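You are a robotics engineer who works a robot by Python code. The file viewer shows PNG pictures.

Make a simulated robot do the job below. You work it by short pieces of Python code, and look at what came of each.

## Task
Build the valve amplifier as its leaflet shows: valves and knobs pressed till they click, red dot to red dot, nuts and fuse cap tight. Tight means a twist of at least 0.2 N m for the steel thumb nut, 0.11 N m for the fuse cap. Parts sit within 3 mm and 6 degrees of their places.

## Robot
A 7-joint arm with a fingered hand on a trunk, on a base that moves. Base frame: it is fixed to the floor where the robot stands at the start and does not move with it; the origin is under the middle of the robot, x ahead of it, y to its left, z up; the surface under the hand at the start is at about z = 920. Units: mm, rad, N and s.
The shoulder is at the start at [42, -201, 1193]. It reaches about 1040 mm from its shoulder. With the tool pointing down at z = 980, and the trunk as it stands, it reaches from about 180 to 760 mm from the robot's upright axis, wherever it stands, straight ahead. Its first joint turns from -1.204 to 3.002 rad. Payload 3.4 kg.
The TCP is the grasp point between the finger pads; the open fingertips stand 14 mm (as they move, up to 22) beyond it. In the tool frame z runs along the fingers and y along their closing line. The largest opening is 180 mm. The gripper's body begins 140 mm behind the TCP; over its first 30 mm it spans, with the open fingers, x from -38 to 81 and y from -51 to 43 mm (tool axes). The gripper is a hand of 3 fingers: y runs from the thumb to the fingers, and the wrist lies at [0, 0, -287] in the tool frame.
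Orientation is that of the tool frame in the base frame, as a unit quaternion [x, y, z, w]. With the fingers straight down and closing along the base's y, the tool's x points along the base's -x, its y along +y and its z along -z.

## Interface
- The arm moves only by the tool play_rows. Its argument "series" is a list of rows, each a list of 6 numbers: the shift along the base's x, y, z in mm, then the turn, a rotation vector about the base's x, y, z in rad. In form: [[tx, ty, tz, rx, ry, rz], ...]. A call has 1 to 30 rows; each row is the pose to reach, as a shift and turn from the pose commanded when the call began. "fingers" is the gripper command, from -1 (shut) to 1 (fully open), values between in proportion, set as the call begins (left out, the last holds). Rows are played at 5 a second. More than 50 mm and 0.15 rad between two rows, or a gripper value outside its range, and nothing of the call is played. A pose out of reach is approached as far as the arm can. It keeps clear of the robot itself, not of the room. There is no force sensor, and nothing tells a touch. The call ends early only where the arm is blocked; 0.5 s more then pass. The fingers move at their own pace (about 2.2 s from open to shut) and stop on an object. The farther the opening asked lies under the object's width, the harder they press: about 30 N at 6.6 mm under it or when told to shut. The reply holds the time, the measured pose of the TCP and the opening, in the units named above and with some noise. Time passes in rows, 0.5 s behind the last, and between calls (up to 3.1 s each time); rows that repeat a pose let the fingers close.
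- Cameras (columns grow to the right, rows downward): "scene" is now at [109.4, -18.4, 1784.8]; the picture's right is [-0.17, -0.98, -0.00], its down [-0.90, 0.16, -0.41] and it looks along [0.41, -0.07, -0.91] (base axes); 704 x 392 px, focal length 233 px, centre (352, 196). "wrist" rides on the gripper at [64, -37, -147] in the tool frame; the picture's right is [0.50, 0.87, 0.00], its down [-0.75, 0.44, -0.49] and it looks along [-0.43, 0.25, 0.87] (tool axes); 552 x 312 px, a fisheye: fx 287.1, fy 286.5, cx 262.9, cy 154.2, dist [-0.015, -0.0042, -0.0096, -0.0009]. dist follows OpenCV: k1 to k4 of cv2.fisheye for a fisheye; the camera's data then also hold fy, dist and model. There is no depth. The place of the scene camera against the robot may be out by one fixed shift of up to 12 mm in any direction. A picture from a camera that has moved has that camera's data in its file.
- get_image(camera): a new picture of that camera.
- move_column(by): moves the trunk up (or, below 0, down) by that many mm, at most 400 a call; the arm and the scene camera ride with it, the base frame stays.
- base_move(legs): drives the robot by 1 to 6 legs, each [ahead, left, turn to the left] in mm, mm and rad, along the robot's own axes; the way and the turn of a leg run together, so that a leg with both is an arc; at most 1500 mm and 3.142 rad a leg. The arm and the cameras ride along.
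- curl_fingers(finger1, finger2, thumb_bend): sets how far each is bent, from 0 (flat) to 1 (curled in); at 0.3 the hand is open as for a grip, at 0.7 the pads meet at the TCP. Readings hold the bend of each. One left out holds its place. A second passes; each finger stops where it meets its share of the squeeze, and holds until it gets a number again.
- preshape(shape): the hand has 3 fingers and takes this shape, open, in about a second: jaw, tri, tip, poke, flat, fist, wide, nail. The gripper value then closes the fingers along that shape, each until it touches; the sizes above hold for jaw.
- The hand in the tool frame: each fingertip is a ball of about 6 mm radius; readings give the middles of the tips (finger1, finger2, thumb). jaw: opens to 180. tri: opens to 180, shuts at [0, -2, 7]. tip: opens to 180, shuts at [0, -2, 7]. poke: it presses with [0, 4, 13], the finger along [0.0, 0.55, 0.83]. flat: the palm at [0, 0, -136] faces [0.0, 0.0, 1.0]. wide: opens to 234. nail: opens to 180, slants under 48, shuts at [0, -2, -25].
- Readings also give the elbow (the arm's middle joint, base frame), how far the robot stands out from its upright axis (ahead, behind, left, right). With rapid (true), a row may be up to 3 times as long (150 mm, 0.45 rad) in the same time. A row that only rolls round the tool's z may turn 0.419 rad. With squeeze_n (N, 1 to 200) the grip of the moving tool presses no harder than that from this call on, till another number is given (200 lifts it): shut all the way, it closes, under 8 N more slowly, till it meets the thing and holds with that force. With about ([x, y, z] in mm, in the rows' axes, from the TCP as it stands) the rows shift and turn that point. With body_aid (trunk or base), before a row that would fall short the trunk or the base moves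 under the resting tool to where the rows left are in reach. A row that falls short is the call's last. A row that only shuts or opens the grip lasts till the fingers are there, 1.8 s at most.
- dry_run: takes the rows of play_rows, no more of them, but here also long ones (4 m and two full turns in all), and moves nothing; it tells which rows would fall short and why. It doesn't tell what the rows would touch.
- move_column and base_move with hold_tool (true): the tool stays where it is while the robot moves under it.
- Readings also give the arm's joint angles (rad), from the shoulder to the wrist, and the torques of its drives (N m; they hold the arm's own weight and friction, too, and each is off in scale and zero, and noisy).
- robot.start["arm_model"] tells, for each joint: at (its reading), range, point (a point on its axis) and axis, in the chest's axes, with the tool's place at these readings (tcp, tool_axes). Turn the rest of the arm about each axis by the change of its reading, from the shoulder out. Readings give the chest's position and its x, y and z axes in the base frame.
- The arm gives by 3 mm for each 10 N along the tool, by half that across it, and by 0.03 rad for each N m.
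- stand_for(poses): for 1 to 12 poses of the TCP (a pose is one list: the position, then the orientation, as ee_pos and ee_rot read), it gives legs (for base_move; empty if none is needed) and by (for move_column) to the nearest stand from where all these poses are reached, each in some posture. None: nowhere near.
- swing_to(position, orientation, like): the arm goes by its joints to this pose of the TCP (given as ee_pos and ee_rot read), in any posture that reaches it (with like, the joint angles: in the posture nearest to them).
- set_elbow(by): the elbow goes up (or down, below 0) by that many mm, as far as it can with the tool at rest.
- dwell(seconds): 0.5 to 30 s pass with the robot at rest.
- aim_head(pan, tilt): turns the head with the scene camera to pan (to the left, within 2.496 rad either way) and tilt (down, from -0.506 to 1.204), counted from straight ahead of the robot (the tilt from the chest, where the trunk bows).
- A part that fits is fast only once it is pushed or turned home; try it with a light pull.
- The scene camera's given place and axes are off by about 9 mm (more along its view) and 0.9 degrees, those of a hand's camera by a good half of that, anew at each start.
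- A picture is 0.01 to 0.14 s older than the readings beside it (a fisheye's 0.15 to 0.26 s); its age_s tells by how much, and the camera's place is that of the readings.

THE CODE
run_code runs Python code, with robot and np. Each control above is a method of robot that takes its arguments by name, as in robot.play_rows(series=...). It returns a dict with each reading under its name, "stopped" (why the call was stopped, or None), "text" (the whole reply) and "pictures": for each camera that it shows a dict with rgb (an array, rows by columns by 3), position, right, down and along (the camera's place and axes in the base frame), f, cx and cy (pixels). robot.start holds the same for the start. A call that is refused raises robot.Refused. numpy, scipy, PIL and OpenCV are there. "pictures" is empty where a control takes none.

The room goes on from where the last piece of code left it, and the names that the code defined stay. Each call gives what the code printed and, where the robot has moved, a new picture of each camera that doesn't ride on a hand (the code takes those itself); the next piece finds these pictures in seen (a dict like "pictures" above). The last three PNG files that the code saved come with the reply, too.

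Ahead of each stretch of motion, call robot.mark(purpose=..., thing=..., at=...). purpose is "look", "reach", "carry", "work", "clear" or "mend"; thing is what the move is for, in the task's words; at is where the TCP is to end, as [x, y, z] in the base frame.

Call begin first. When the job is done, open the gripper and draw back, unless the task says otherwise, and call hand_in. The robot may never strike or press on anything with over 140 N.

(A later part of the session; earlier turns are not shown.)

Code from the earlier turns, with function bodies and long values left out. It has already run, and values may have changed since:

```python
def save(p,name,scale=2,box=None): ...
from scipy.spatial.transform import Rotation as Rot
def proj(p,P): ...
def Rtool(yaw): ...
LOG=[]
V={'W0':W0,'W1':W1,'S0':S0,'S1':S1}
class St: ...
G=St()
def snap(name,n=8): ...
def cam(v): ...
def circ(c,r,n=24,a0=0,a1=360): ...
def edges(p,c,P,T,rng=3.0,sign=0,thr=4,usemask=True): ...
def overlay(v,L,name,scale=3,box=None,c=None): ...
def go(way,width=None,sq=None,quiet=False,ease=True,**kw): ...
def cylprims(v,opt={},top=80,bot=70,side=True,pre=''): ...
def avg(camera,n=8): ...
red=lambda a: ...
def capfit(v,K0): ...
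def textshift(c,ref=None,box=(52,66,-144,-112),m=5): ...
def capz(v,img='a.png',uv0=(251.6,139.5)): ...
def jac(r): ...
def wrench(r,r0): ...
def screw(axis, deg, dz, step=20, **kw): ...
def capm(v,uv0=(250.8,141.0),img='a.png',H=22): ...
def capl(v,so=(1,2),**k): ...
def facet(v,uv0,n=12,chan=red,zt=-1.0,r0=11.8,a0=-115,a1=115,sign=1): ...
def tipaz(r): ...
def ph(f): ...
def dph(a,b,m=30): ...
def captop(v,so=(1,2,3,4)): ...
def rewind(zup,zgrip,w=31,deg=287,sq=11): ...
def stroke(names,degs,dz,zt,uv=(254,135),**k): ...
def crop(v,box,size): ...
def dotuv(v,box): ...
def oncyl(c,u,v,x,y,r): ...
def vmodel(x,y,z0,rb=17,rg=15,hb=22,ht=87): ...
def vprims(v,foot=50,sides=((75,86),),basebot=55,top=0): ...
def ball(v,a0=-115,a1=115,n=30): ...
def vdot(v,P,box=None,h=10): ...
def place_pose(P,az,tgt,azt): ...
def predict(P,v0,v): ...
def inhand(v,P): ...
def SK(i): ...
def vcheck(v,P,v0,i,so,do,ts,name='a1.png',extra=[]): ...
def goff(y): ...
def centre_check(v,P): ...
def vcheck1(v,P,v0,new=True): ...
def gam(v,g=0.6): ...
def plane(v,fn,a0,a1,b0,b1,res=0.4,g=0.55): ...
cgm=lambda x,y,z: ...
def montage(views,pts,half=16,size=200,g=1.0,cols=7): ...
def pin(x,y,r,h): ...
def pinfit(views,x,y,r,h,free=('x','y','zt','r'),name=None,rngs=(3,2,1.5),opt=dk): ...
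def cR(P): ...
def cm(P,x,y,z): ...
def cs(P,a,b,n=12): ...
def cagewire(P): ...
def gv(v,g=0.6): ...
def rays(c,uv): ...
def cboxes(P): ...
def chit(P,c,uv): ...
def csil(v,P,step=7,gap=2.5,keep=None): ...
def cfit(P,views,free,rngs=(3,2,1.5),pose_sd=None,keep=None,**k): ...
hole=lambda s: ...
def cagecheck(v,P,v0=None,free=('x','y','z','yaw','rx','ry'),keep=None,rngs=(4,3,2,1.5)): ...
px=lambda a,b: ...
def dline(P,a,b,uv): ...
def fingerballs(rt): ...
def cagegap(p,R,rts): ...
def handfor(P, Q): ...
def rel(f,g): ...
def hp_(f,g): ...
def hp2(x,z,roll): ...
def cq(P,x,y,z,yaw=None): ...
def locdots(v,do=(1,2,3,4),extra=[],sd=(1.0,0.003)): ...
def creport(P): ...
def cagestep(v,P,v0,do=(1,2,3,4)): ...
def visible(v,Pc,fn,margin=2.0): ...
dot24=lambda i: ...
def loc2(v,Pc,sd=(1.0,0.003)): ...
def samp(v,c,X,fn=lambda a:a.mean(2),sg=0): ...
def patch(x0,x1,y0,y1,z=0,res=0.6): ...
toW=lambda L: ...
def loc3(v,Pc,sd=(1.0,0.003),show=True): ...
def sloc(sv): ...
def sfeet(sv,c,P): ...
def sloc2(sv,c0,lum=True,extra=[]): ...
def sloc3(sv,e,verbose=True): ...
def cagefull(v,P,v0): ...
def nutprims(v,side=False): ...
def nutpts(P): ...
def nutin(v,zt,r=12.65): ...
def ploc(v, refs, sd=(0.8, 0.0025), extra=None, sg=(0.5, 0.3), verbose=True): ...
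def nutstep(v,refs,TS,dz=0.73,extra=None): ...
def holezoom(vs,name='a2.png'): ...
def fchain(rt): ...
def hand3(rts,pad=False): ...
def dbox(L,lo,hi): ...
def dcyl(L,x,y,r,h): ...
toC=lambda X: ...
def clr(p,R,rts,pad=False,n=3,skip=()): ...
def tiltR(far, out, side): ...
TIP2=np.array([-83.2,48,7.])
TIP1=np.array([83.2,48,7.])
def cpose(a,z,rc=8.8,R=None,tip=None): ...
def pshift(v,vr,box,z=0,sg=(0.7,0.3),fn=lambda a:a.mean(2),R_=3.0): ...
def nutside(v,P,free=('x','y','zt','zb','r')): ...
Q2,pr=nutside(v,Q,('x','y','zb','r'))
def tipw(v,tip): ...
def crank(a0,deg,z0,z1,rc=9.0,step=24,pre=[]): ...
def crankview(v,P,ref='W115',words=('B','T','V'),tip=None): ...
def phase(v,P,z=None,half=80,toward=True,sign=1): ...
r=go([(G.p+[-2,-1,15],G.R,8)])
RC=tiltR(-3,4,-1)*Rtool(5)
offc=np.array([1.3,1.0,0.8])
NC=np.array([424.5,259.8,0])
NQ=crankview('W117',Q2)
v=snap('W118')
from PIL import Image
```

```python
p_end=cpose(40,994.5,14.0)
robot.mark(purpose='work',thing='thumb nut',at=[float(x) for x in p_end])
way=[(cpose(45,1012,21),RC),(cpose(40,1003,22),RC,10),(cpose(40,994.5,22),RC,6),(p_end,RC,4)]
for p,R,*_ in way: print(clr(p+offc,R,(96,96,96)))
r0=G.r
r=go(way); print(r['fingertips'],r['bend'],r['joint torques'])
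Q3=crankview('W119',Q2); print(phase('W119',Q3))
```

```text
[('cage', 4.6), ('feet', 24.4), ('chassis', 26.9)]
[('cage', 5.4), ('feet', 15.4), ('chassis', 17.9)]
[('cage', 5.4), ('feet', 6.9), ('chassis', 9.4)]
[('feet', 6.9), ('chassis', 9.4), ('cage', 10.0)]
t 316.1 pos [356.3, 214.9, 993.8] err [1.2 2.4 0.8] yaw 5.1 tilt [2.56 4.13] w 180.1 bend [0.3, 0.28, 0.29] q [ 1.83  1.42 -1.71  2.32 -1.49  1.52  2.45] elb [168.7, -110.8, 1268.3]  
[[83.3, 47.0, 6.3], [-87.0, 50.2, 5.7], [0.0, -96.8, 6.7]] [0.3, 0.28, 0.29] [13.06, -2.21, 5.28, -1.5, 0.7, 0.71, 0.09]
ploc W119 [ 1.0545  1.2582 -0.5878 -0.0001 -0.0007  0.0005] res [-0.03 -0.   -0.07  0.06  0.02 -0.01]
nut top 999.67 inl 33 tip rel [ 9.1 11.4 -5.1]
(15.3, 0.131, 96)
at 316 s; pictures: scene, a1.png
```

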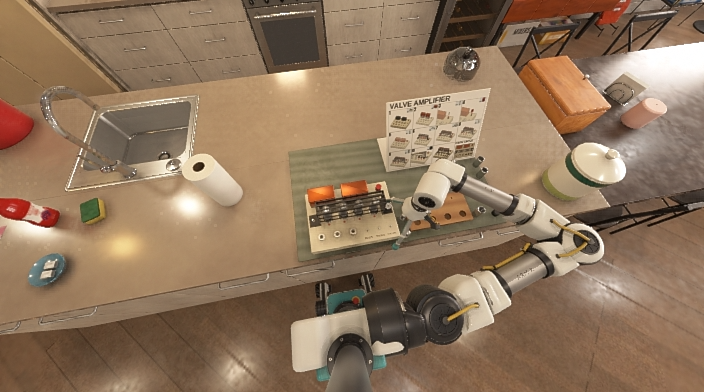

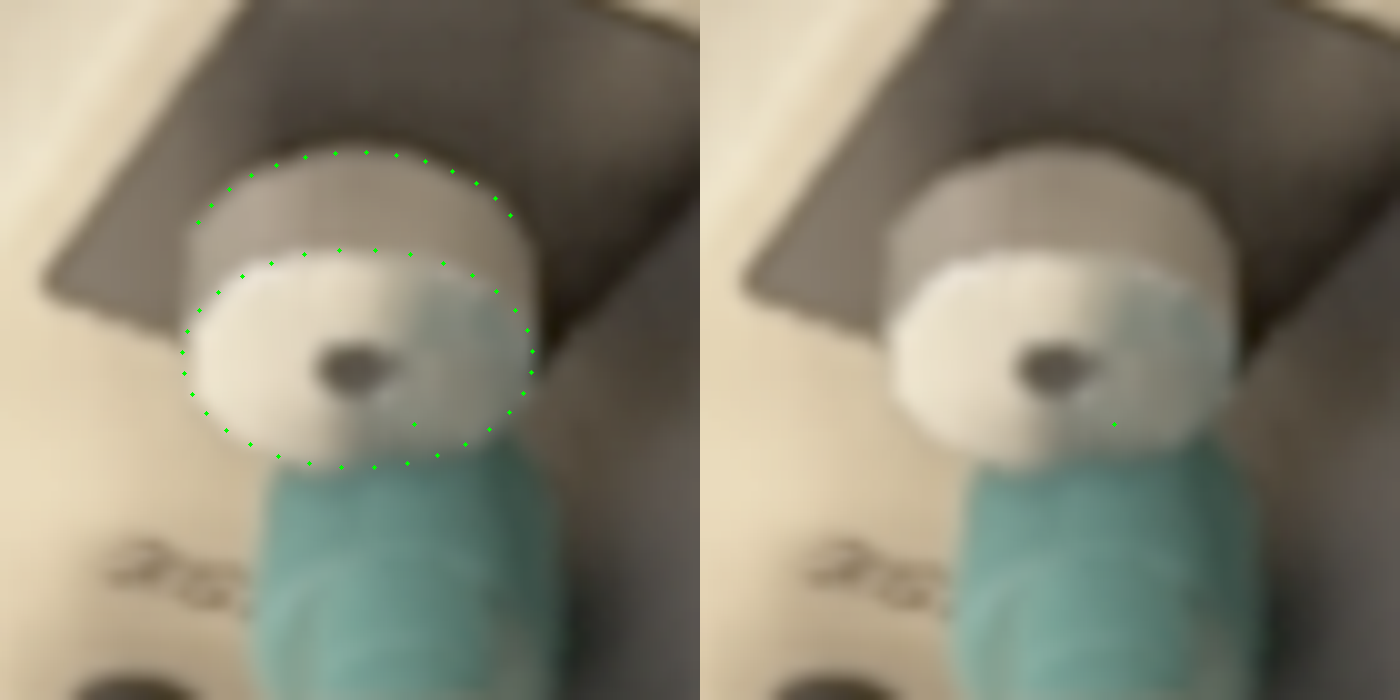

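```python
r=crank(40,250,994.5,993.8,rc=13.5,step=18); print(r['joint torques'])
Q4=crankview('W120',Q3); print(phase('W120',Q4))
```

```text
t 319.9 pos [332.9, 212.0, 992.7] err [0.2 1.8 0.4] yaw 5.5 tilt [2.43 4.13] w 180.2 bend [0.3, 0.28, 0.29] q [ 1.81  1.47 -1.69  2.38 -1.49  1.53  2.46] elb [150.0, -115.1, 1262.6]  
[[83.3, 47.0, 6.3], [-85.0, 51.9, 6.0], [0.0, -96.8, 6.7]]
[11.17, -1.19, 5.0, -2.96, 0.01, 0.5, 0.47]
ploc W120 [-0.0767  0.4166 -0.1294  0.0006  0.0001  0.0003] res [-0.02  0.03 -0.02  0.02  0.01 -0.03]
nut top 999.07 inl 30 tip rel [-14.1   8.7  -4.7]
(5.0, 0.179, 85)
at 320 s; pictures: scene, a1.png
```

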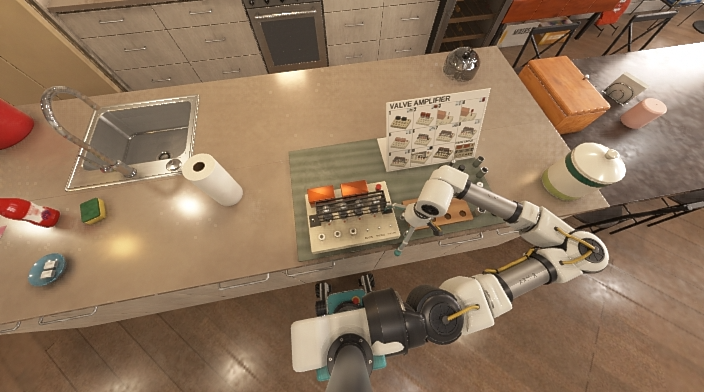

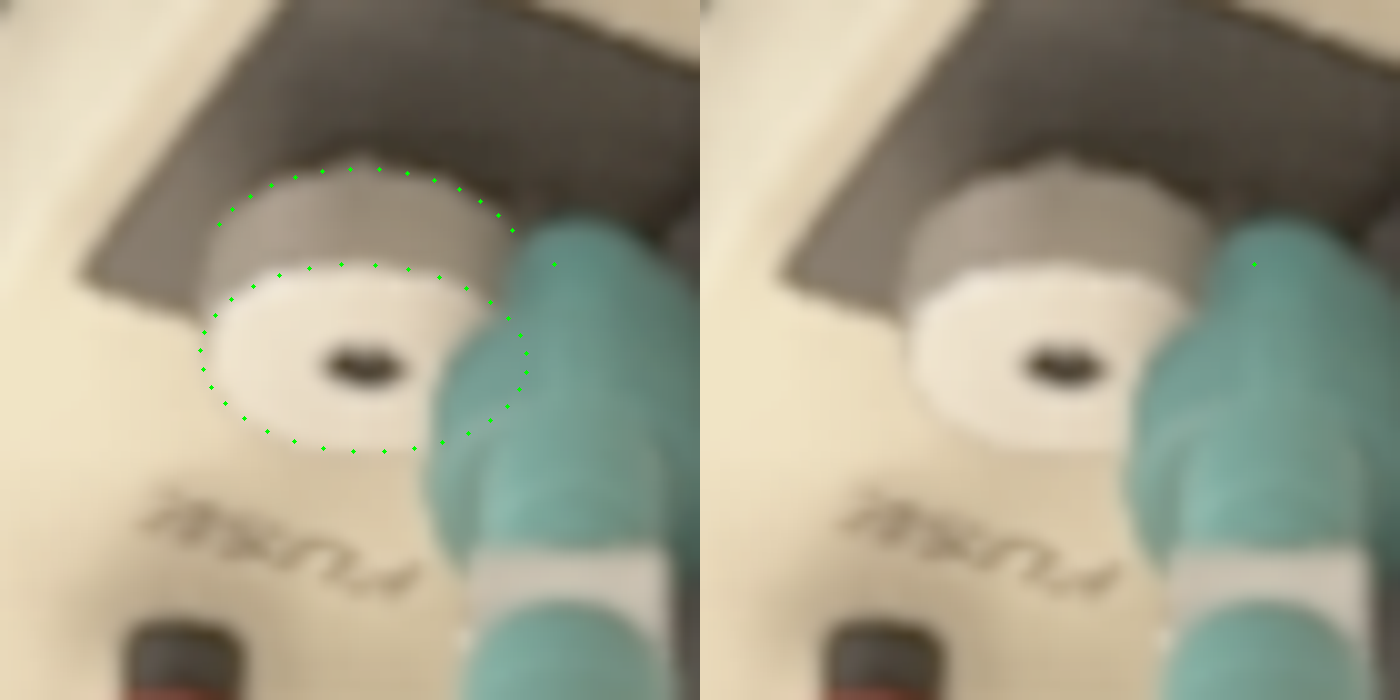

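```python
def hop(z0,z1,a0=150,a1=40,rc=13.5,ztop=999.5):
    return [(cpose(a0+2,z0+1,21),RC,8),(cpose(a0,ztop+9,17),RC,14),(cpose(a1,ztop+9,17),RC,26),(cpose(a1-2,z1+4,21.5),RC,12),(cpose(a1,z1,20),RC,8),(cpose(a1,z1,rc),RC,5)]
way=hop(993.8,994.0)
for p,R,*_ in way: print(clr(p+offc,R,(96,96,96)))
r=go(way); print(r['fingertips'],r['joint torques'])
Q5=crankview('W121',Q3); print(phase('W121',Q5))
a=overlay(gv('W119'),[np.array([[Q3['x'],Q3['y'],Q3['zt']]])],None,10,None) if False else None
def nutcrop(v,P,half=35,s=8):
    m=proj(cam(v),np.array([[P['x'],P['y'],P['zt']]]))[0].astype(int); box=(m[0]-half,m[1]-half,m[0]+half,m[1]+half)
    return overlay(gv(v),[circ([P['x'],P['y'],P['zt']],P['r'],32),circ([P['x'],P['y'],P['zt']-9.6],P['r'],32)],None,s,box)
Image.fromarray(np.hstack([nutcrop(v,Q3) for v in ('W119','W121')])).save('a2.png')
```

```text
[('cage', 6.6), ('feet', 7.2), ('chassis', 9.7)]
[('cage', 8.3), ('feet', 20.9), ('chassis', 23.4)]
[('cage', 8.3), ('feet', 20.9), ('chassis', 23.4)]
[('cage', 6.4), ('feet', 10.4), ('chassis', 12.9)]
[('feet', 6.4), ('cage', 6.6), ('chassis', 8.9)]
[('feet', 6.4), ('chassis', 8.9), ('cage', 10.3)]
t 322.8 pos [358.1, 213.2, 992.7] err [3.4 1.  0.2] yaw 4.9 tilt [2.57 4.12] w 180.1 bend [0.3, 0.28, 0.29] q [ 1.78  1.42 -1.66  2.32 -1.5   1.53  2.45] elb [165.9, -112.2, 1266.9]  
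[[83.3, 47.0, 6.3], [-85.8, 49.5, 5.9], [0.0, -96.8, 6.7]] [12.12, -2.35, 4.97, -0.4, 0.88, 0.76, 0.1]
ploc W121 [-0.268   0.5012  0.1393  0.0012  0.0003  0.0012] res [ 0.03  0.05 -0.06  0.04 -0.   -0.06]
nut top 999.12 inl 33 tip rel [10.9  9.9 -5.6]
(13.6, 0.161, 96)
at 323 s; pictures: scene, a1.png, a2.png
```

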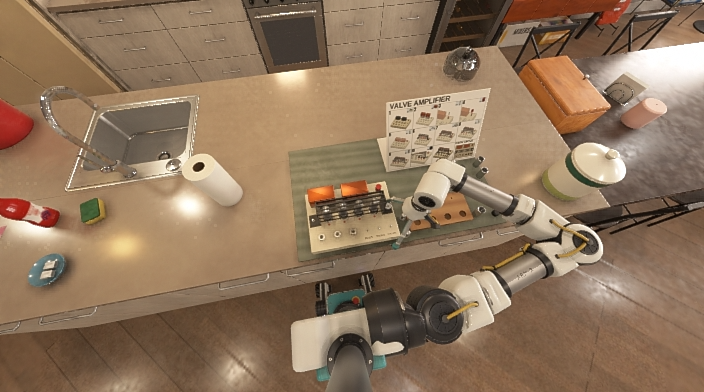

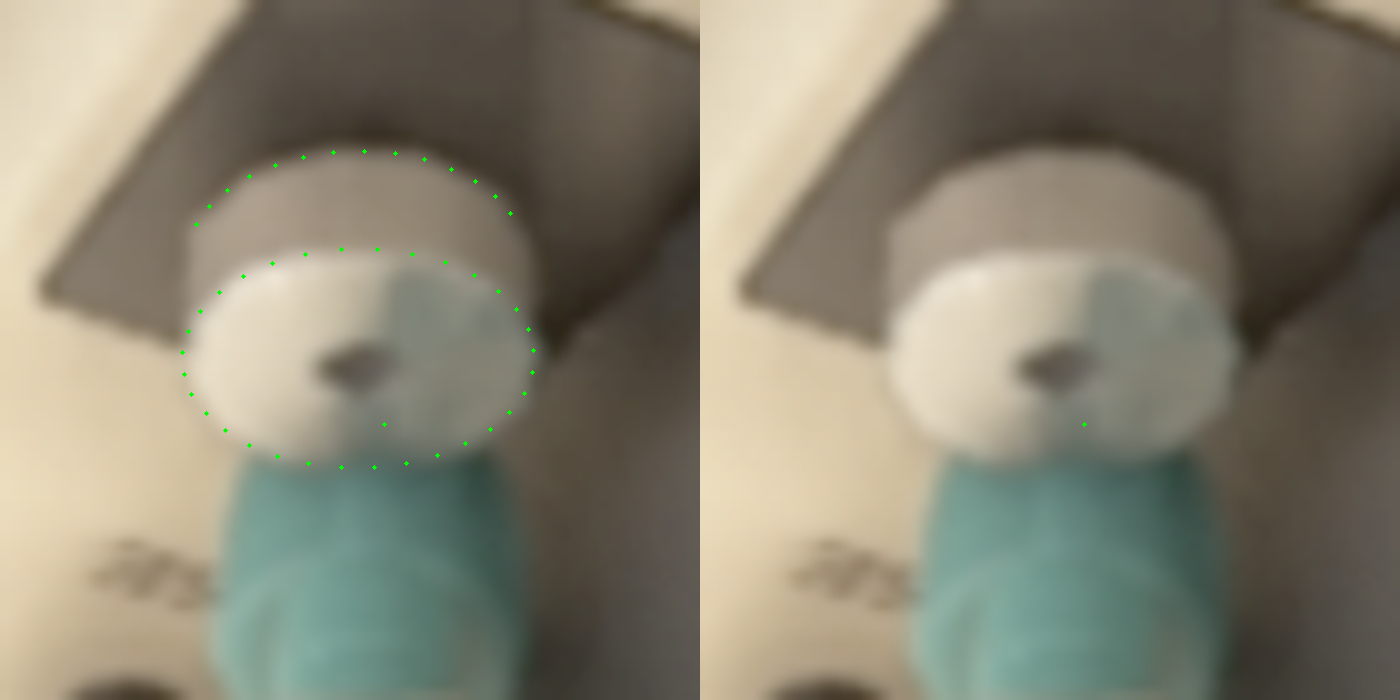

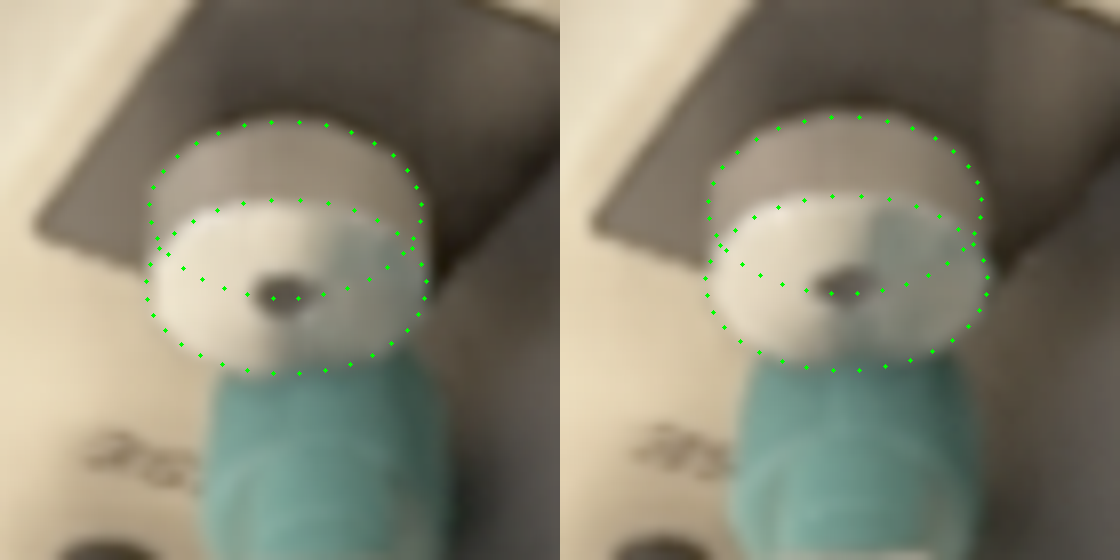

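```python
r=crank(40,255,994.0,993.3,rc=12.8,step=18); print(r['joint torques'])
snap('W122')
r=go(hop(993.3,993.5,a0=145,rc=12.8)); print(r['fingertips'],r['joint torques'])
Q6=crankview('W123',Q5); print(phase('W123',Q6))
Image.fromarray(np.hstack([nutcrop(v,Q3) for v in ('W119','W123')])).save('a2.png')
```

```text
t 326.8 pos [335.4, 212.8, 992.3] err [1.5 2.  0.5] yaw 5.5 tilt [2.66 4.14] w 180.2 bend [0.3, 0.27, 0.29] q [ 1.76  1.47 -1.64  2.38 -1.5   1.53  2.45] elb [154.0, -114.3, 1260.9]  
[[83.3, 47.0, 6.3], [-85.4, 51.8, 6.1], [0.0, -96.8, 6.7]]
[10.79, -1.17, 4.89, -2.46, 0.02, 0.74, 0.6]
t 329.9 pos [356.8, 214.4, 993.7] err [2.6 2.7 1.7] yaw 5.1 tilt [2.46 3.89] w 180.2 bend [0.3, 0.28, 0.29] q [ 1.73  1.43 -1.62  2.32 -1.5   1.54  2.45] elb [167.1, -111.8, 1266.0]  
[[83.3, 47.0, 6.3], [-86.1, 50.3, 6.6], [0.0, -96.8, 6.7]] [12.68, -1.17, 5.07, -0.39, 0.72, 0.72, 0.06]
ploc W123 [ 0.3083  0.9712  0.3178  0.001  -0.0008  0.0012] res [-0.   -0.02 -0.01  0.01 -0.    0.02]
nut top 998.52 inl 34 tip rel [ 8.5 10.  -4.8]
(10.1, 0.084, 96)
at 330 s; pictures: scene, a1.png, a2.png
```

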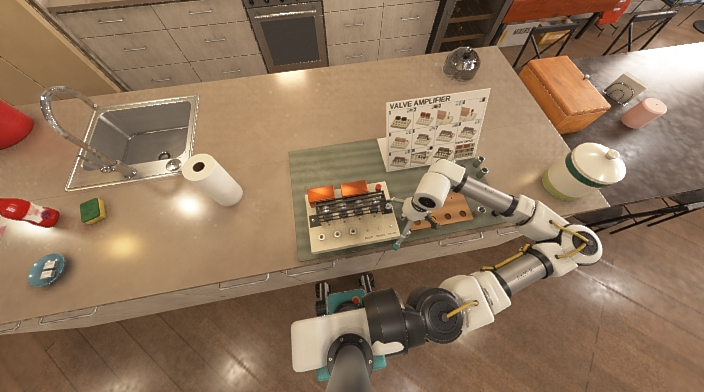

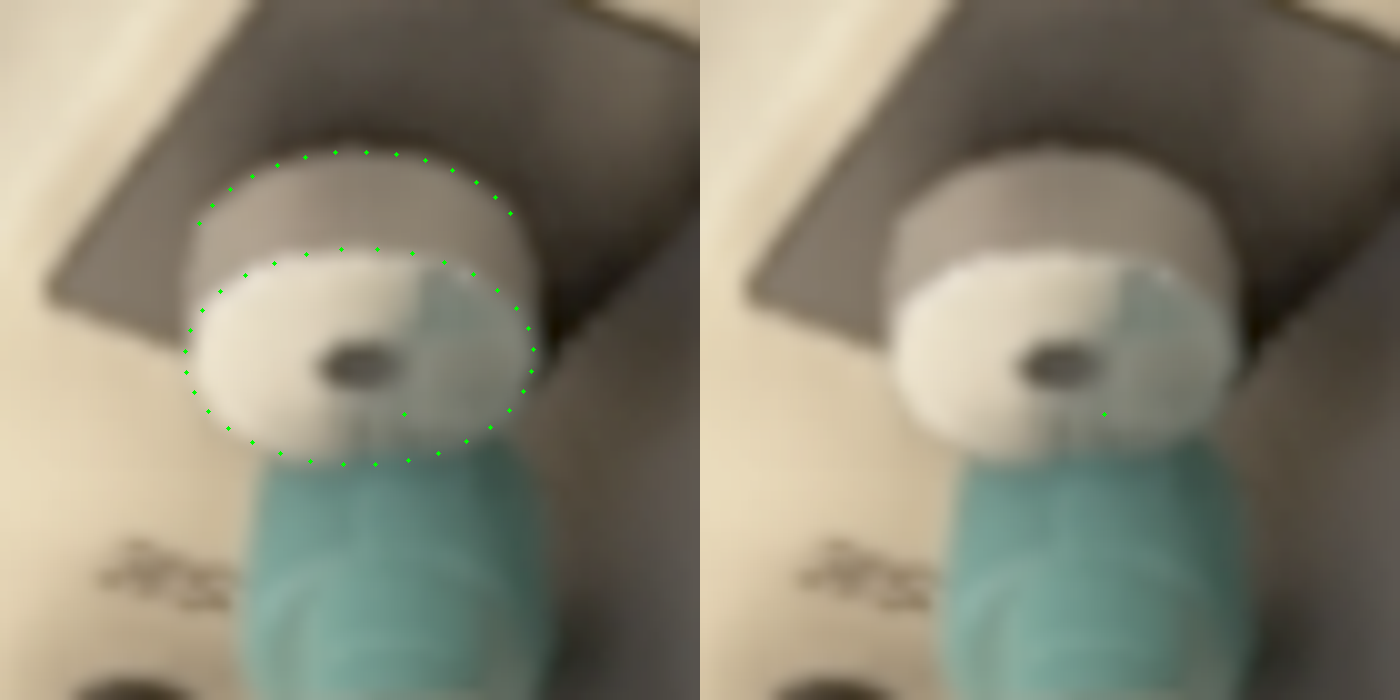

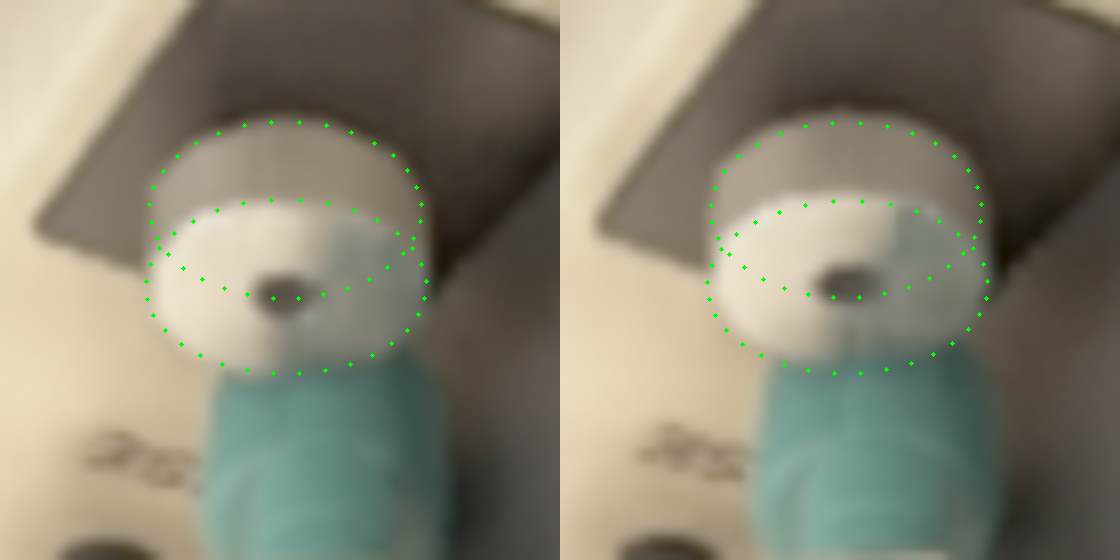

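```python
def cycle(zt,rc=12.8,a0=42,deg=258,step=20,back=True):
    z=zt-5.0; n=int(np.ceil(deg/step)); way=[(cpose(a0-deg*(i+1)/n,z-0.6*(i+1)/n,rc),RC,49) for i in range(n)]
    a1=a0-deg+360
    if back: way+=[(cpose(a1+2,z+1,20.5),RC,8),(cpose(a1+4,zt+8.5,17),RC,14),(cpose(a0-2,zt+8.5,17),RC,26),(cpose(a0-4,z+3.5,21.3),RC,12),(cpose(a0-2,z-0.6,20),RC,8),(cpose(a0,z-0.6,rc+1.5),RC,6),(cpose(a0,z-0.6,rc),RC,6)]
    r=go(way,ease=False); print(r['fingertips'],r['joint torques']); return r
Qs=[Q6]
for nm in ('W124','W125'):
    cycle(Qs[-1]['zt']); Qs.append(crankview(nm,Qs[-1])); print(phase(nm,Qs[-1]))
Image.fromarray(np.hstack([nutcrop(v,Q3) for v in ('W119','W125')])).save('a2.png')
```

```text
t 334.7 pos [355.6, 213.6, 990.3] err [ 1.7  1.5 -1.1] yaw 5.1 tilt [2.79 4.14] w 180.2 bend [0.3, 0.27, 0.29] q [ 1.69  1.43 -1.58  2.32 -1.51  1.54  2.44] elb [167.3, -111.3, 1259.9]  
[[83.3, 47.0, 6.3], [-87.2, 49.9, 6.6], [0.0, -96.8, 6.7]] [11.27, -1.17, 4.82, -1.03, 0.67, 0.78, 0.1]
ploc W124 [ 0.3363 -0.4731  0.225   0.0008 -0.0006 -0.0004] res [ 0.06  0.01 -0.06  0.01 -0.01 -0.02]
nut top 998.08 inl 36 tip rel [ 8.9  9.4 -6.1]
(3.4, 0.053, 96)
t 339.6 pos [355.2, 215.0, 992.2] err [1.3 2.9 1.2] yaw 5.0 tilt [2.57 4.01] w 180.2 bend [0.3, 0.28, 0.29] q [ 1.71  1.42 -1.61  2.32 -1.51  1.53  2.45] elb [165.3, -110.6, 1262.2]  
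[[83.3, 47.0, 6.3], [-87.2, 49.9, 6.6], [0.0, -96.8, 6.7]] [11.62, -1.45, 4.98, -0.47, 0.84, 0.67, 0.16]
ploc W125 [-0.2153 -0.2601  0.1813  0.0006 -0.001   0.0023] res [ 0.02 -0.03 -0.04 -0.   -0.02 -0.01]
nut top 997.40 inl 37 tip rel [ 8.6 10.6 -4.6]
(1.1, 0.159, 96)
at 340 s; pictures: scene, a1.png, a2.png
```

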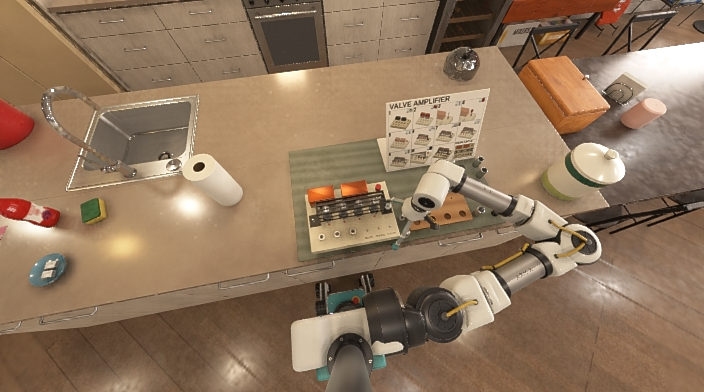

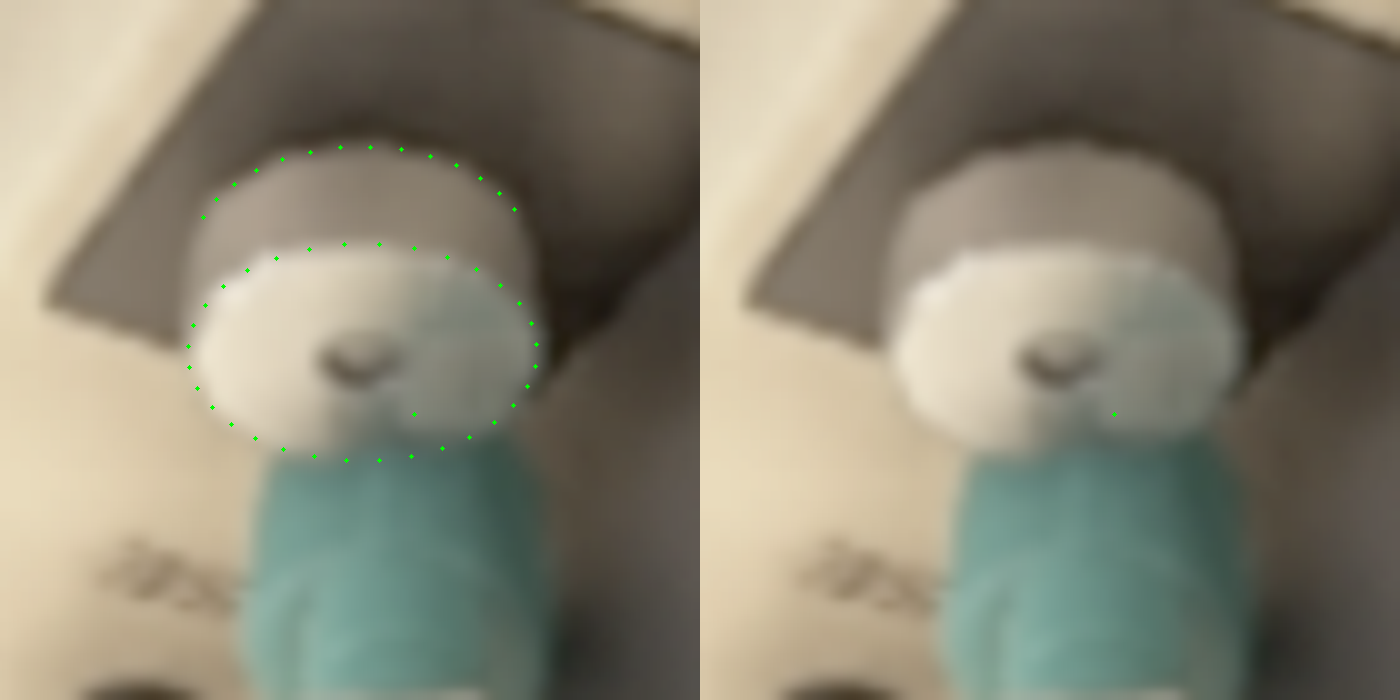

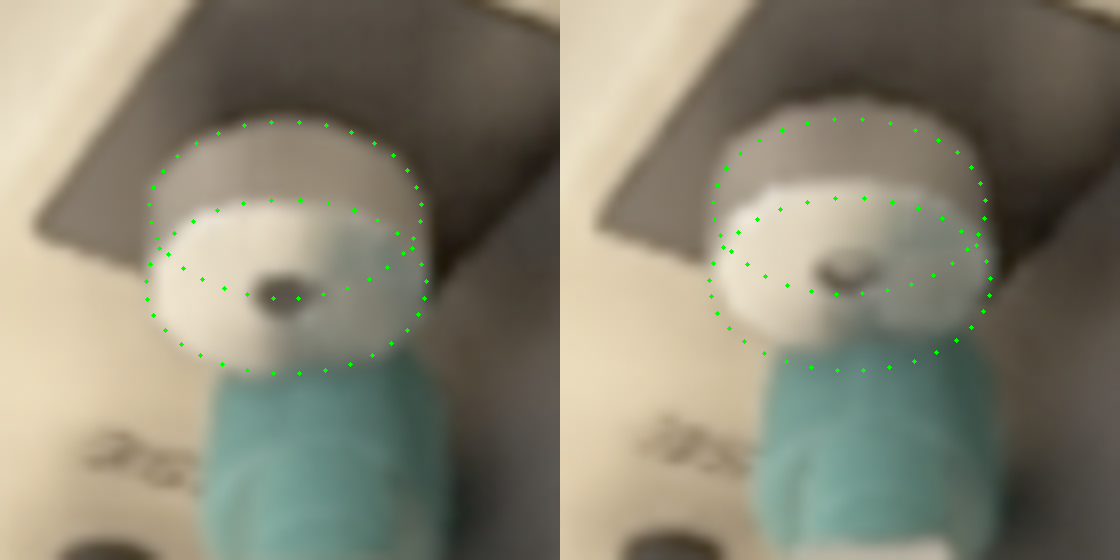

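```python
def cycle(zt,rc=12.8,a0=42,deg=258,step=20,back=True,zmin=991.0):
    z=max(zt-4.6,zmin+0.6); n=int(np.ceil(deg/step)); way=[(cpose(a0-deg*(i+1)/n,z-0.6*(i+1)/n,rc),RC,49) for i in range(n)]
    a1=a0-deg+360
    if back: way+=[(cpose(a1+2,z+1,20.5),RC,8),(cpose(a1+4,zt+8.5,17),RC,14),(cpose(a0-2,zt+8.5,17),RC,26),(cpose(a0-4,z+3.5,21.3),RC,12),(cpose(a0-2,z-0.3,20),RC,8),(cpose(a0,z-0.6,rc+1.5),RC,6),(cpose(a0,z-0.6,rc),RC,6)]
    r=go(way,ease=False); print(r['fingertips'],r['joint torques']); return r
for nm in ('W126','W127','W128'):
    cycle(Qs[-1]['zt']); Qs.append(crankview(nm,dict(Qs[-1],zt=Qs[-1]['zt']-0.3))); print(phase(nm,Qs[-1]))
    if Qs[-2]['zt']-Qs[-1]['zt']<0.25: break
Image.fromarray(np.hstack([nutcrop(v,Q3) for v in ('W119',nm)])).save('a2.png')
```

```text
t 344.4 pos [357.1, 213.0, 991.0] err [3.2 0.9 0.3] yaw 5.1 tilt [2.57 4.01] w 180.2 bend [0.3, 0.27, 0.29] q [ 1.67  1.43 -1.57  2.32 -1.52  1.54  2.44] elb [164.8, -111.6, 1259.4]  
[[83.3, 47.0, 6.3], [-87.2, 49.9, 6.6], [0.0, -96.8, 6.7]] [11.24, -0.18, 5.32, -0.71, 0.63, 0.7, 0.11]
ploc W126 [ 0.8466 -0.2528  0.3957  0.0009 -0.0013  0.0009] res [ 0.1  -0.01 -0.05  0.02 -0.05  0.01]
nut top 997.02 inl 34 tip rel [ 9.5  9.4 -5.4]
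(22.0, 0.101, 96)
t 349.3 pos [357.0, 211.7, 989.7] err [ 3.1 -0.4 -0.6] yaw 5.0 tilt [2.57 4.01] w 180.2 bend [0.3, 0.27, 0.29] q [ 1.63  1.43 -1.52  2.32 -1.52  1.54  2.44] elb [165.7, -115.0, 1261.0]  
[[83.3, 47.0, 6.3], [-87.2, 49.9, 6.6], [0.0, -96.8, 6.7]] [11.41, -0.47, 4.7, -0.84, 0.71, 0.54, 0.1]
ploc W127 [ 0.9001 -0.0298  0.4275  0.0004 -0.0009  0.0015] res [ 0.08 -0.01 -0.03  0.03 -0.05  0.01]
nut top 996.50 inl 34 tip rel [ 9.9  9.  -4.8]
(2.2, 0.151, 96)
t 354.1 pos [356.9, 212.9, 990.9] err [3.  0.8 1.1] yaw 5.1 tilt [2.56 4.13] w 180.2 bend [0.3, 0.27, 0.29] q [ 1.59  1.43 -1.48  2.32 -1.52  1.54  2.44] elb [166.3, -114.9, 1256.8]  
[[83.3, 47.0, 6.3], [-87.2, 49.9, 6.6], [0.0, -96.8, 6.7]] [11.86, 0.15, 5.0, -0.4, 0.53, 0.58, 0.08]
ploc W128 [-0.3218  0.6639  0.3569  0.0013  0.0009  0.0035] res [ 0.11 -0.01 -0.05  0.05 -0.02 -0.  ]
nut top 996.26 inl 35 tip rel [ 9.6  9.5 -5.3]
(10.8, 0.186, 96)
at 354 s; pictures: scene, a1.png, a2.png
```

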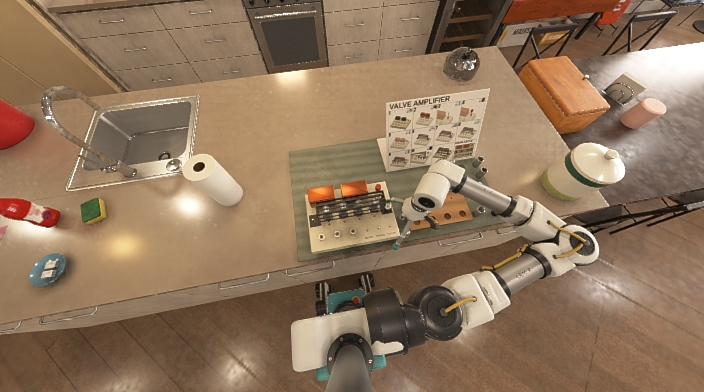

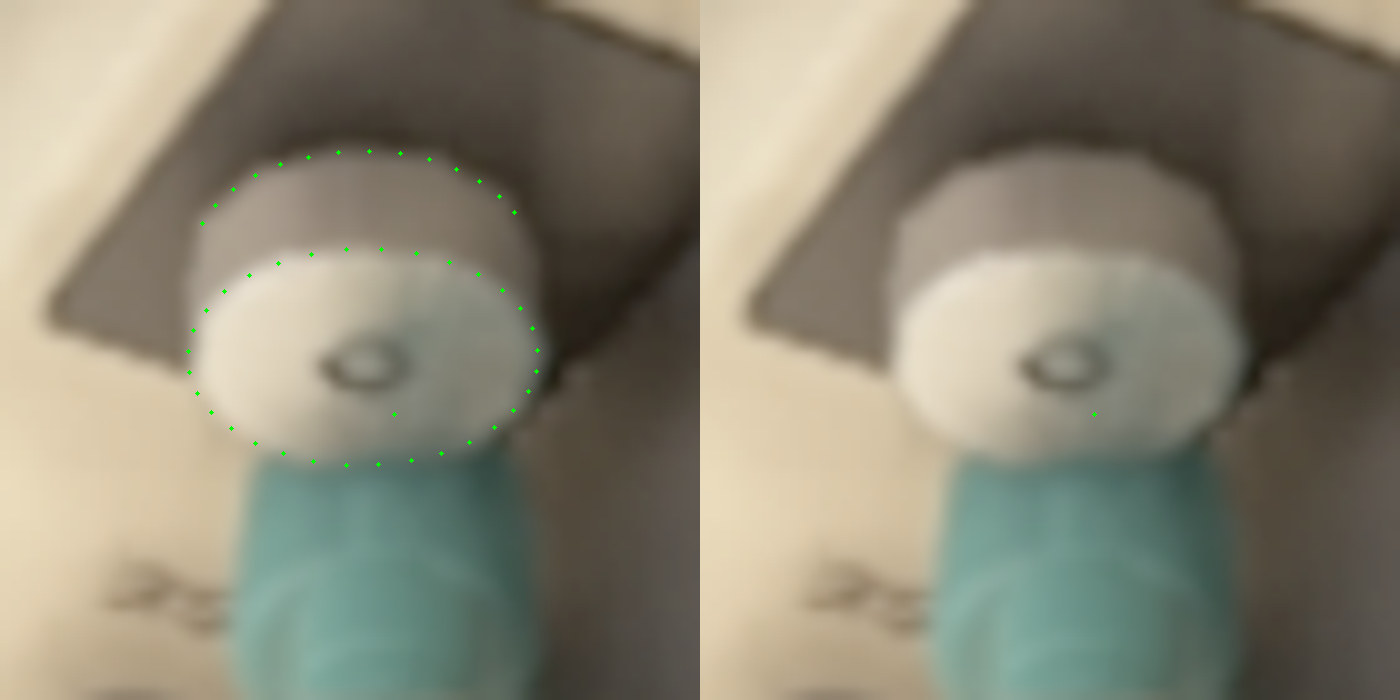

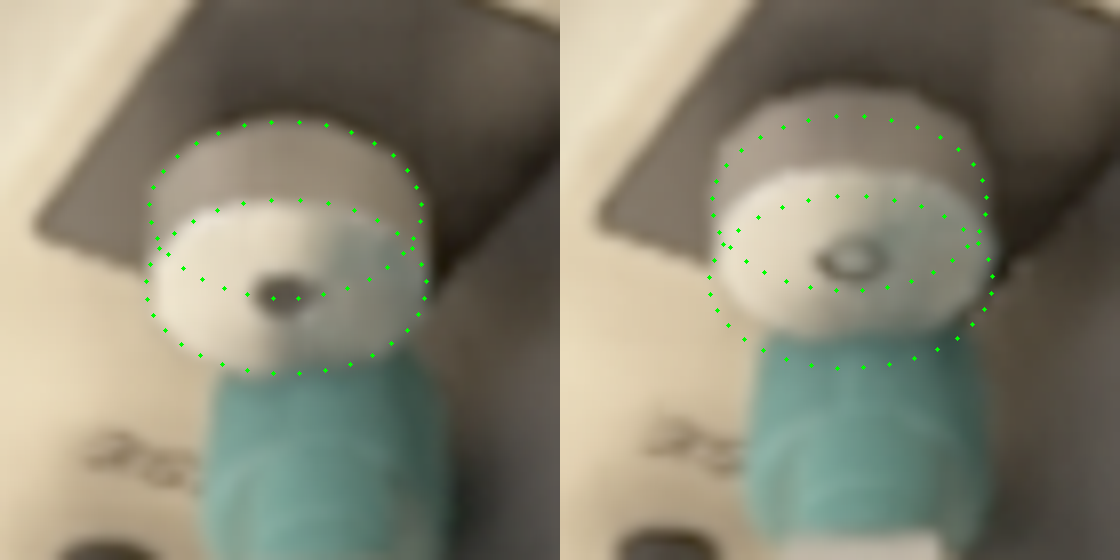

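```python
nm='W129'
cycle(Qs[-1]['zt']); Qs.append(crankview(nm,dict(Qs[-1],zt=Qs[-1]['zt']-0.2))); print(phase(nm,Qs[-1]))
Image.fromarray(np.hstack([nutcrop(v,Qs[-2]) for v in ('W128',nm)])).save('a2.png')
```

```text
t 359.0 pos [355.4, 213.7, 988.6] err [ 1.5  1.6 -0.9] yaw 5.1 tilt [2.56 4.13] w 180.2 bend [0.3, 0.27, 0.29] q [ 1.56  1.43 -1.45  2.32 -1.52  1.55  2.45] elb [166.4, -110.7, 1255.8]  
[[83.3, 47.0, 6.3], [-87.2, 49.9, 6.6], [0.0, -96.8, 6.7]] [11.28, 0.67, 4.32, -0.43, 0.78, 0.7, 0.1]
ploc W129 [-0.3137 -0.245   0.3899  0.0007 -0.0009  0.0005] res [ 0.04 -0.05 -0.05  0.01  0.01 -0.02]
nut top 995.71 inl 40 tip rel [ 8.8 10.  -5.4]
(20.0, 0.13, 96)
at 359 s; pictures: scene, a1.png, a2.png
```

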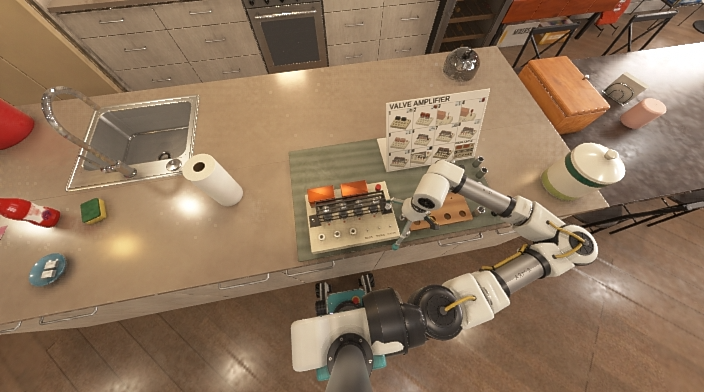

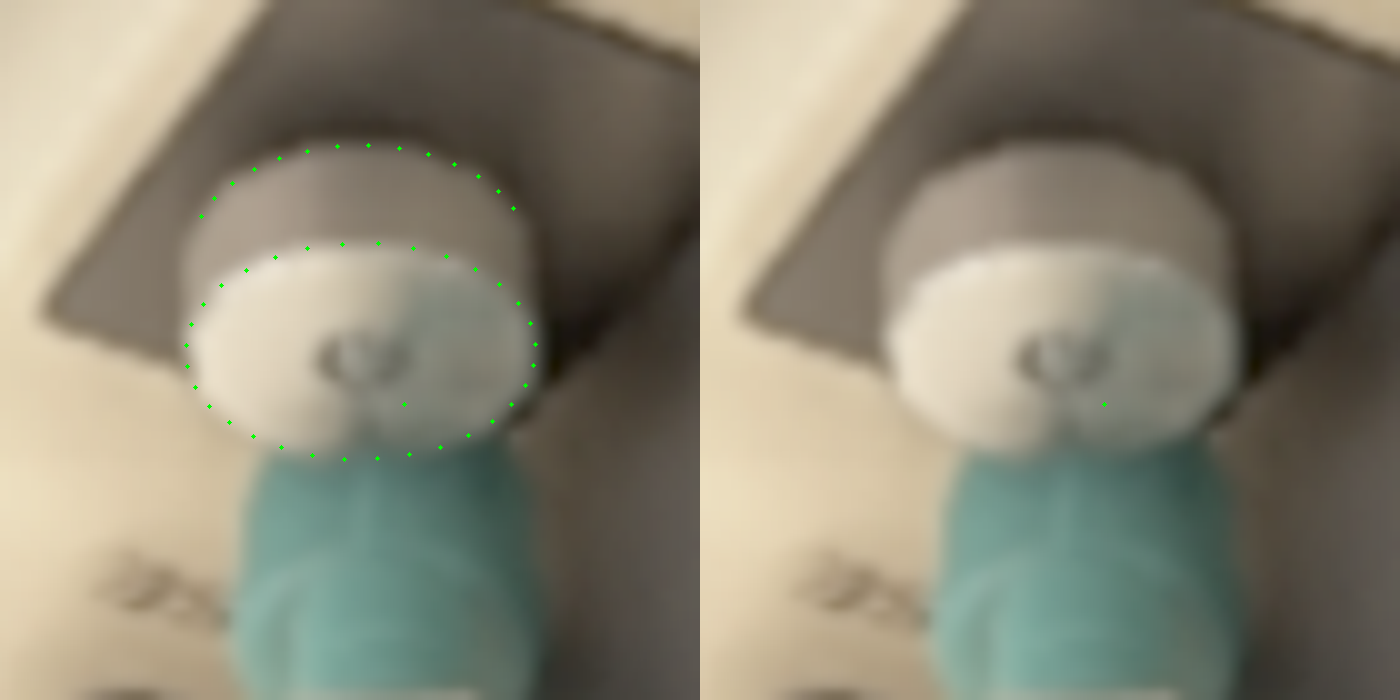

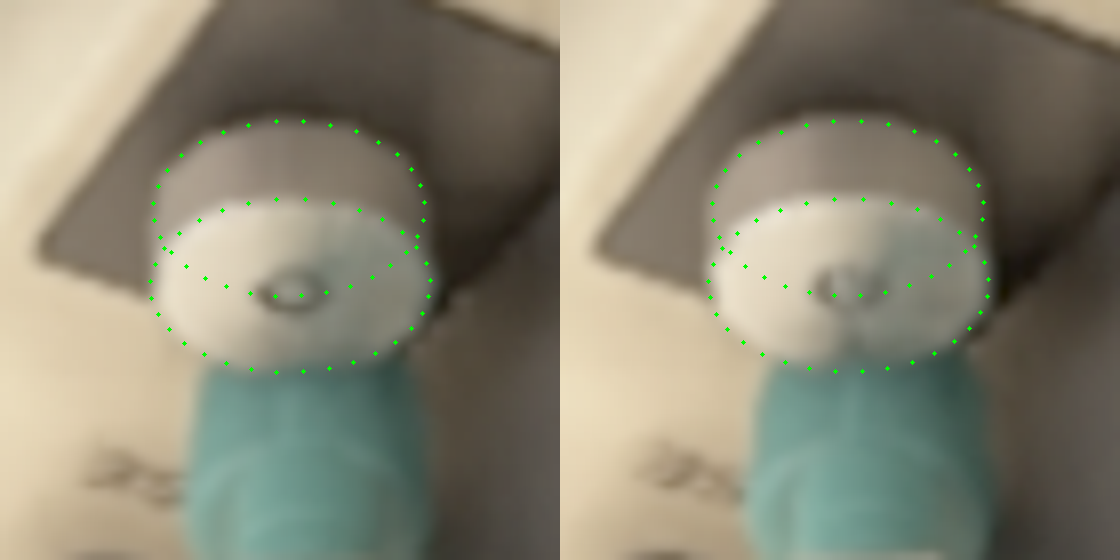

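```python
PH=[20.0]; k=130
for i in range(3):
    nm='W%d'%k; k+=1
    cycle(Qs[-1]['zt']); Qs.append(crankview(nm,dict(Qs[-1],zt=Qs[-1]['zt']-0.25))); ph=phase(nm,Qs[-1]); print(ph); PH.append(ph[0])
    if Qs[-2]['zt']-Qs[-1]['zt']<0.25: break
Image.fromarray(np.hstack([nutcrop(v,Qs[-2]) for v in ('W%d'%(k-2),nm)])).save('a2.png')
```

```text
t 363.6 pos [347.5, 201.1, 995.1] err [ -6.4 -11.    5.6] yaw 2.4 tilt [4.13 4.67] w 178.2 bend [0.3, 0.39, 0.29] q [ 1.53  1.46 -1.4   2.35 -1.52  1.55  2.49] elb [153.8, -116.2, 1254.7]  
[[83.3, 47.0, 6.3], [-67.2, 35.6, 13.3], [0.0, -96.8, 6.7]] [11.26, -7.44, 5.96, 0.28, 0.81, -7.37, -1.49]
ploc W130 [ 1.4611  0.6402  0.0606  0.0013 -0.0013  0.0021] res [ 0.04 -0.01 -0.07  0.04 -0.04  0.01]
nut top 995.70 inl 19 tip rel [ 4.1 -5.4  3.4]
(15.9, 0.193, 42)
at 364 s; pictures: scene, a1.png, a2.png
```

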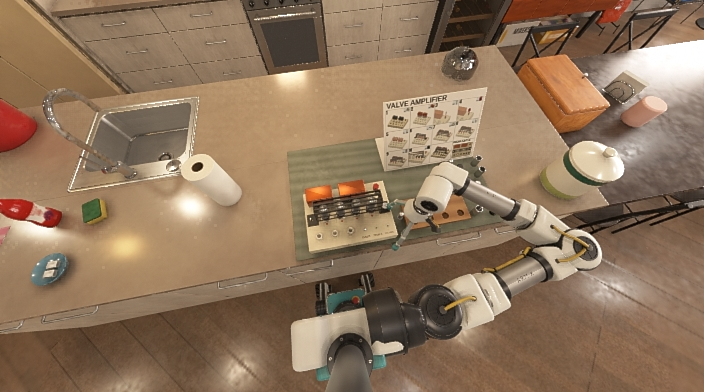

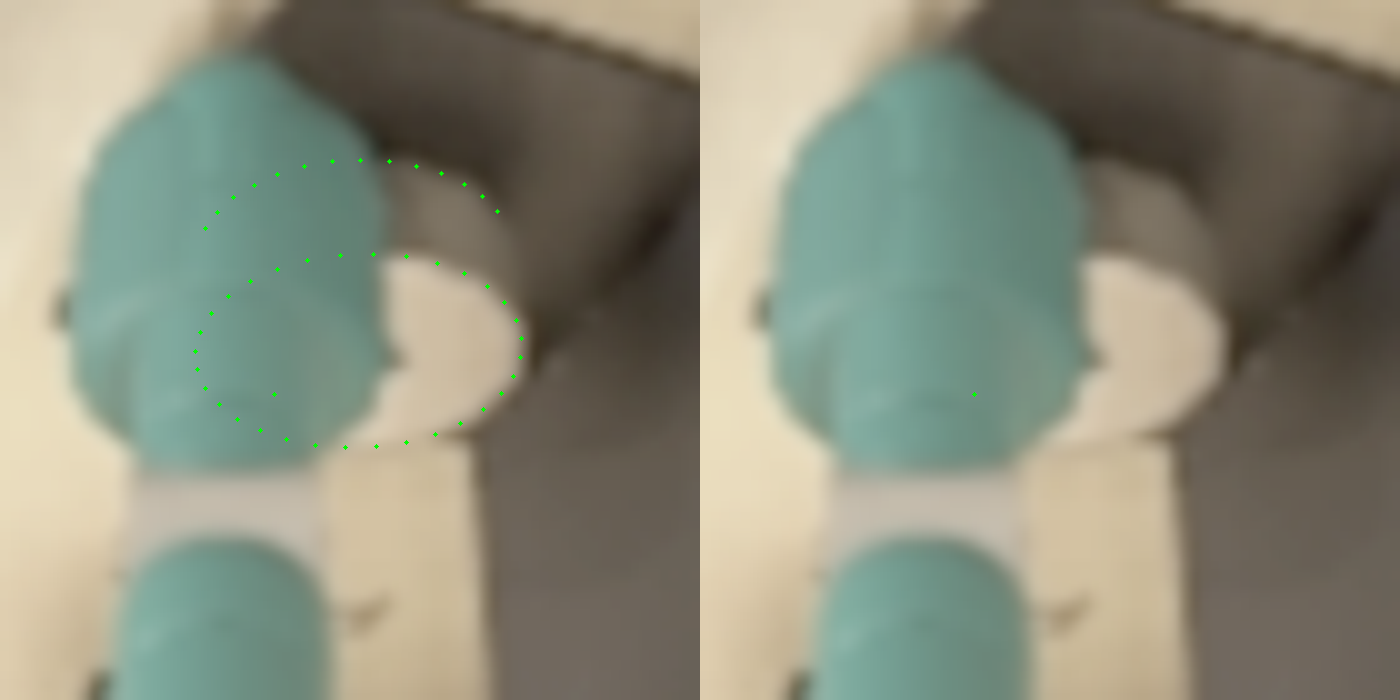

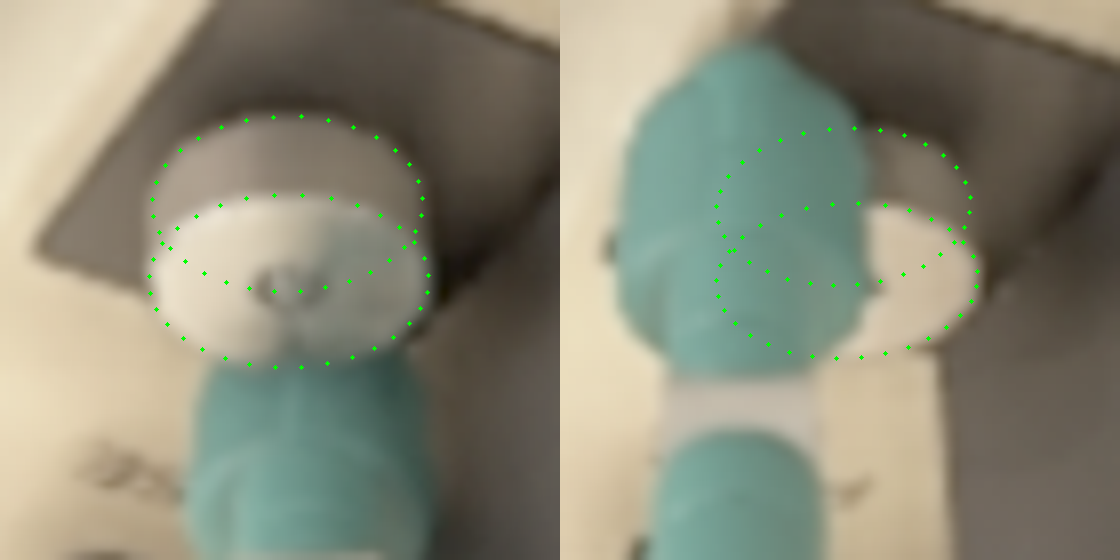

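```python
r=G.r; Ra=Rot.from_quat(r['ee_rot']); tipa=np.array(r['ee_pos'])+Ra.apply(r['fingertips'][1]); print('tip',tipa,tipa-NC, np.degrees(np.arctan2(*(tipa-NC)[1::-1])),np.hypot(*(tipa-NC)[:2]))
tw=tipw('W130',r['fingertips'][1]); print(tw,tw-NC,toC(tw[None]))
print(wrench(r,LOG[-2][2]))
v=V['W130']; Image.fromarray(np.asarray(v['rgb']).astype(np.uint8)).resize((1104,624),Image.LANCZOS).save('a1.png')
print(r['text'])
```

```text
tip [413.74061625 240.38912119 989.74876518] [-10.75938375 -19.41087881 989.74876518] -118.99945340382972 22.193389886354005
[414.03318647 241.63816627 990.59342711] [-10.46681353 -18.16183373 990.59342711] [[ -11.4569693  -165.09922703   11.82573856]]
(array([-5.2, -7.5, 13.9]), array([-11.73,   6.89,  -2.09]))
t: 363.6
ee_pos: [347.5, 201.1, 995.1]
ee_rot: [-0.022, 0.998, 0.04, 0.037]
width: 178.2
shape: jaw
bend: [0.3, 0.39, 0.29]
fingertips: [[83.3, 47.0, 6.3], [-67.2, 35.6, 13.3], [0.0, -96.8, 6.7]]
joint angles: [1.532, 1.456, -1.4, 2.351, -1.524, 1.553, 2.494]
joint torques: [11.26, -7.44, 5.96, 0.28, 0.81, -7.37, -1.49]
elbow: [153.8, -116.2, 1254.7]
joints allow a turn about the tool's z of: [0.524, -5.411]
trunk travel left (down, up): [-361.0, 181.0]
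robot x, y, heading: [8.8, 455.9, 0.074]
stands out: [398.0, 279.0, 252.0, 670.0]
chest position: [17.0, 438.9, 1255.1]
chest axes: [[0.9971, 0.071, -0.0274], [-0.0707, 0.9974, 0.0137], [0.0283, -0.0117, 0.9995]]
head pan, tilt: [-0.175, 1.141]
at 364 s; pictures: a1.png
```

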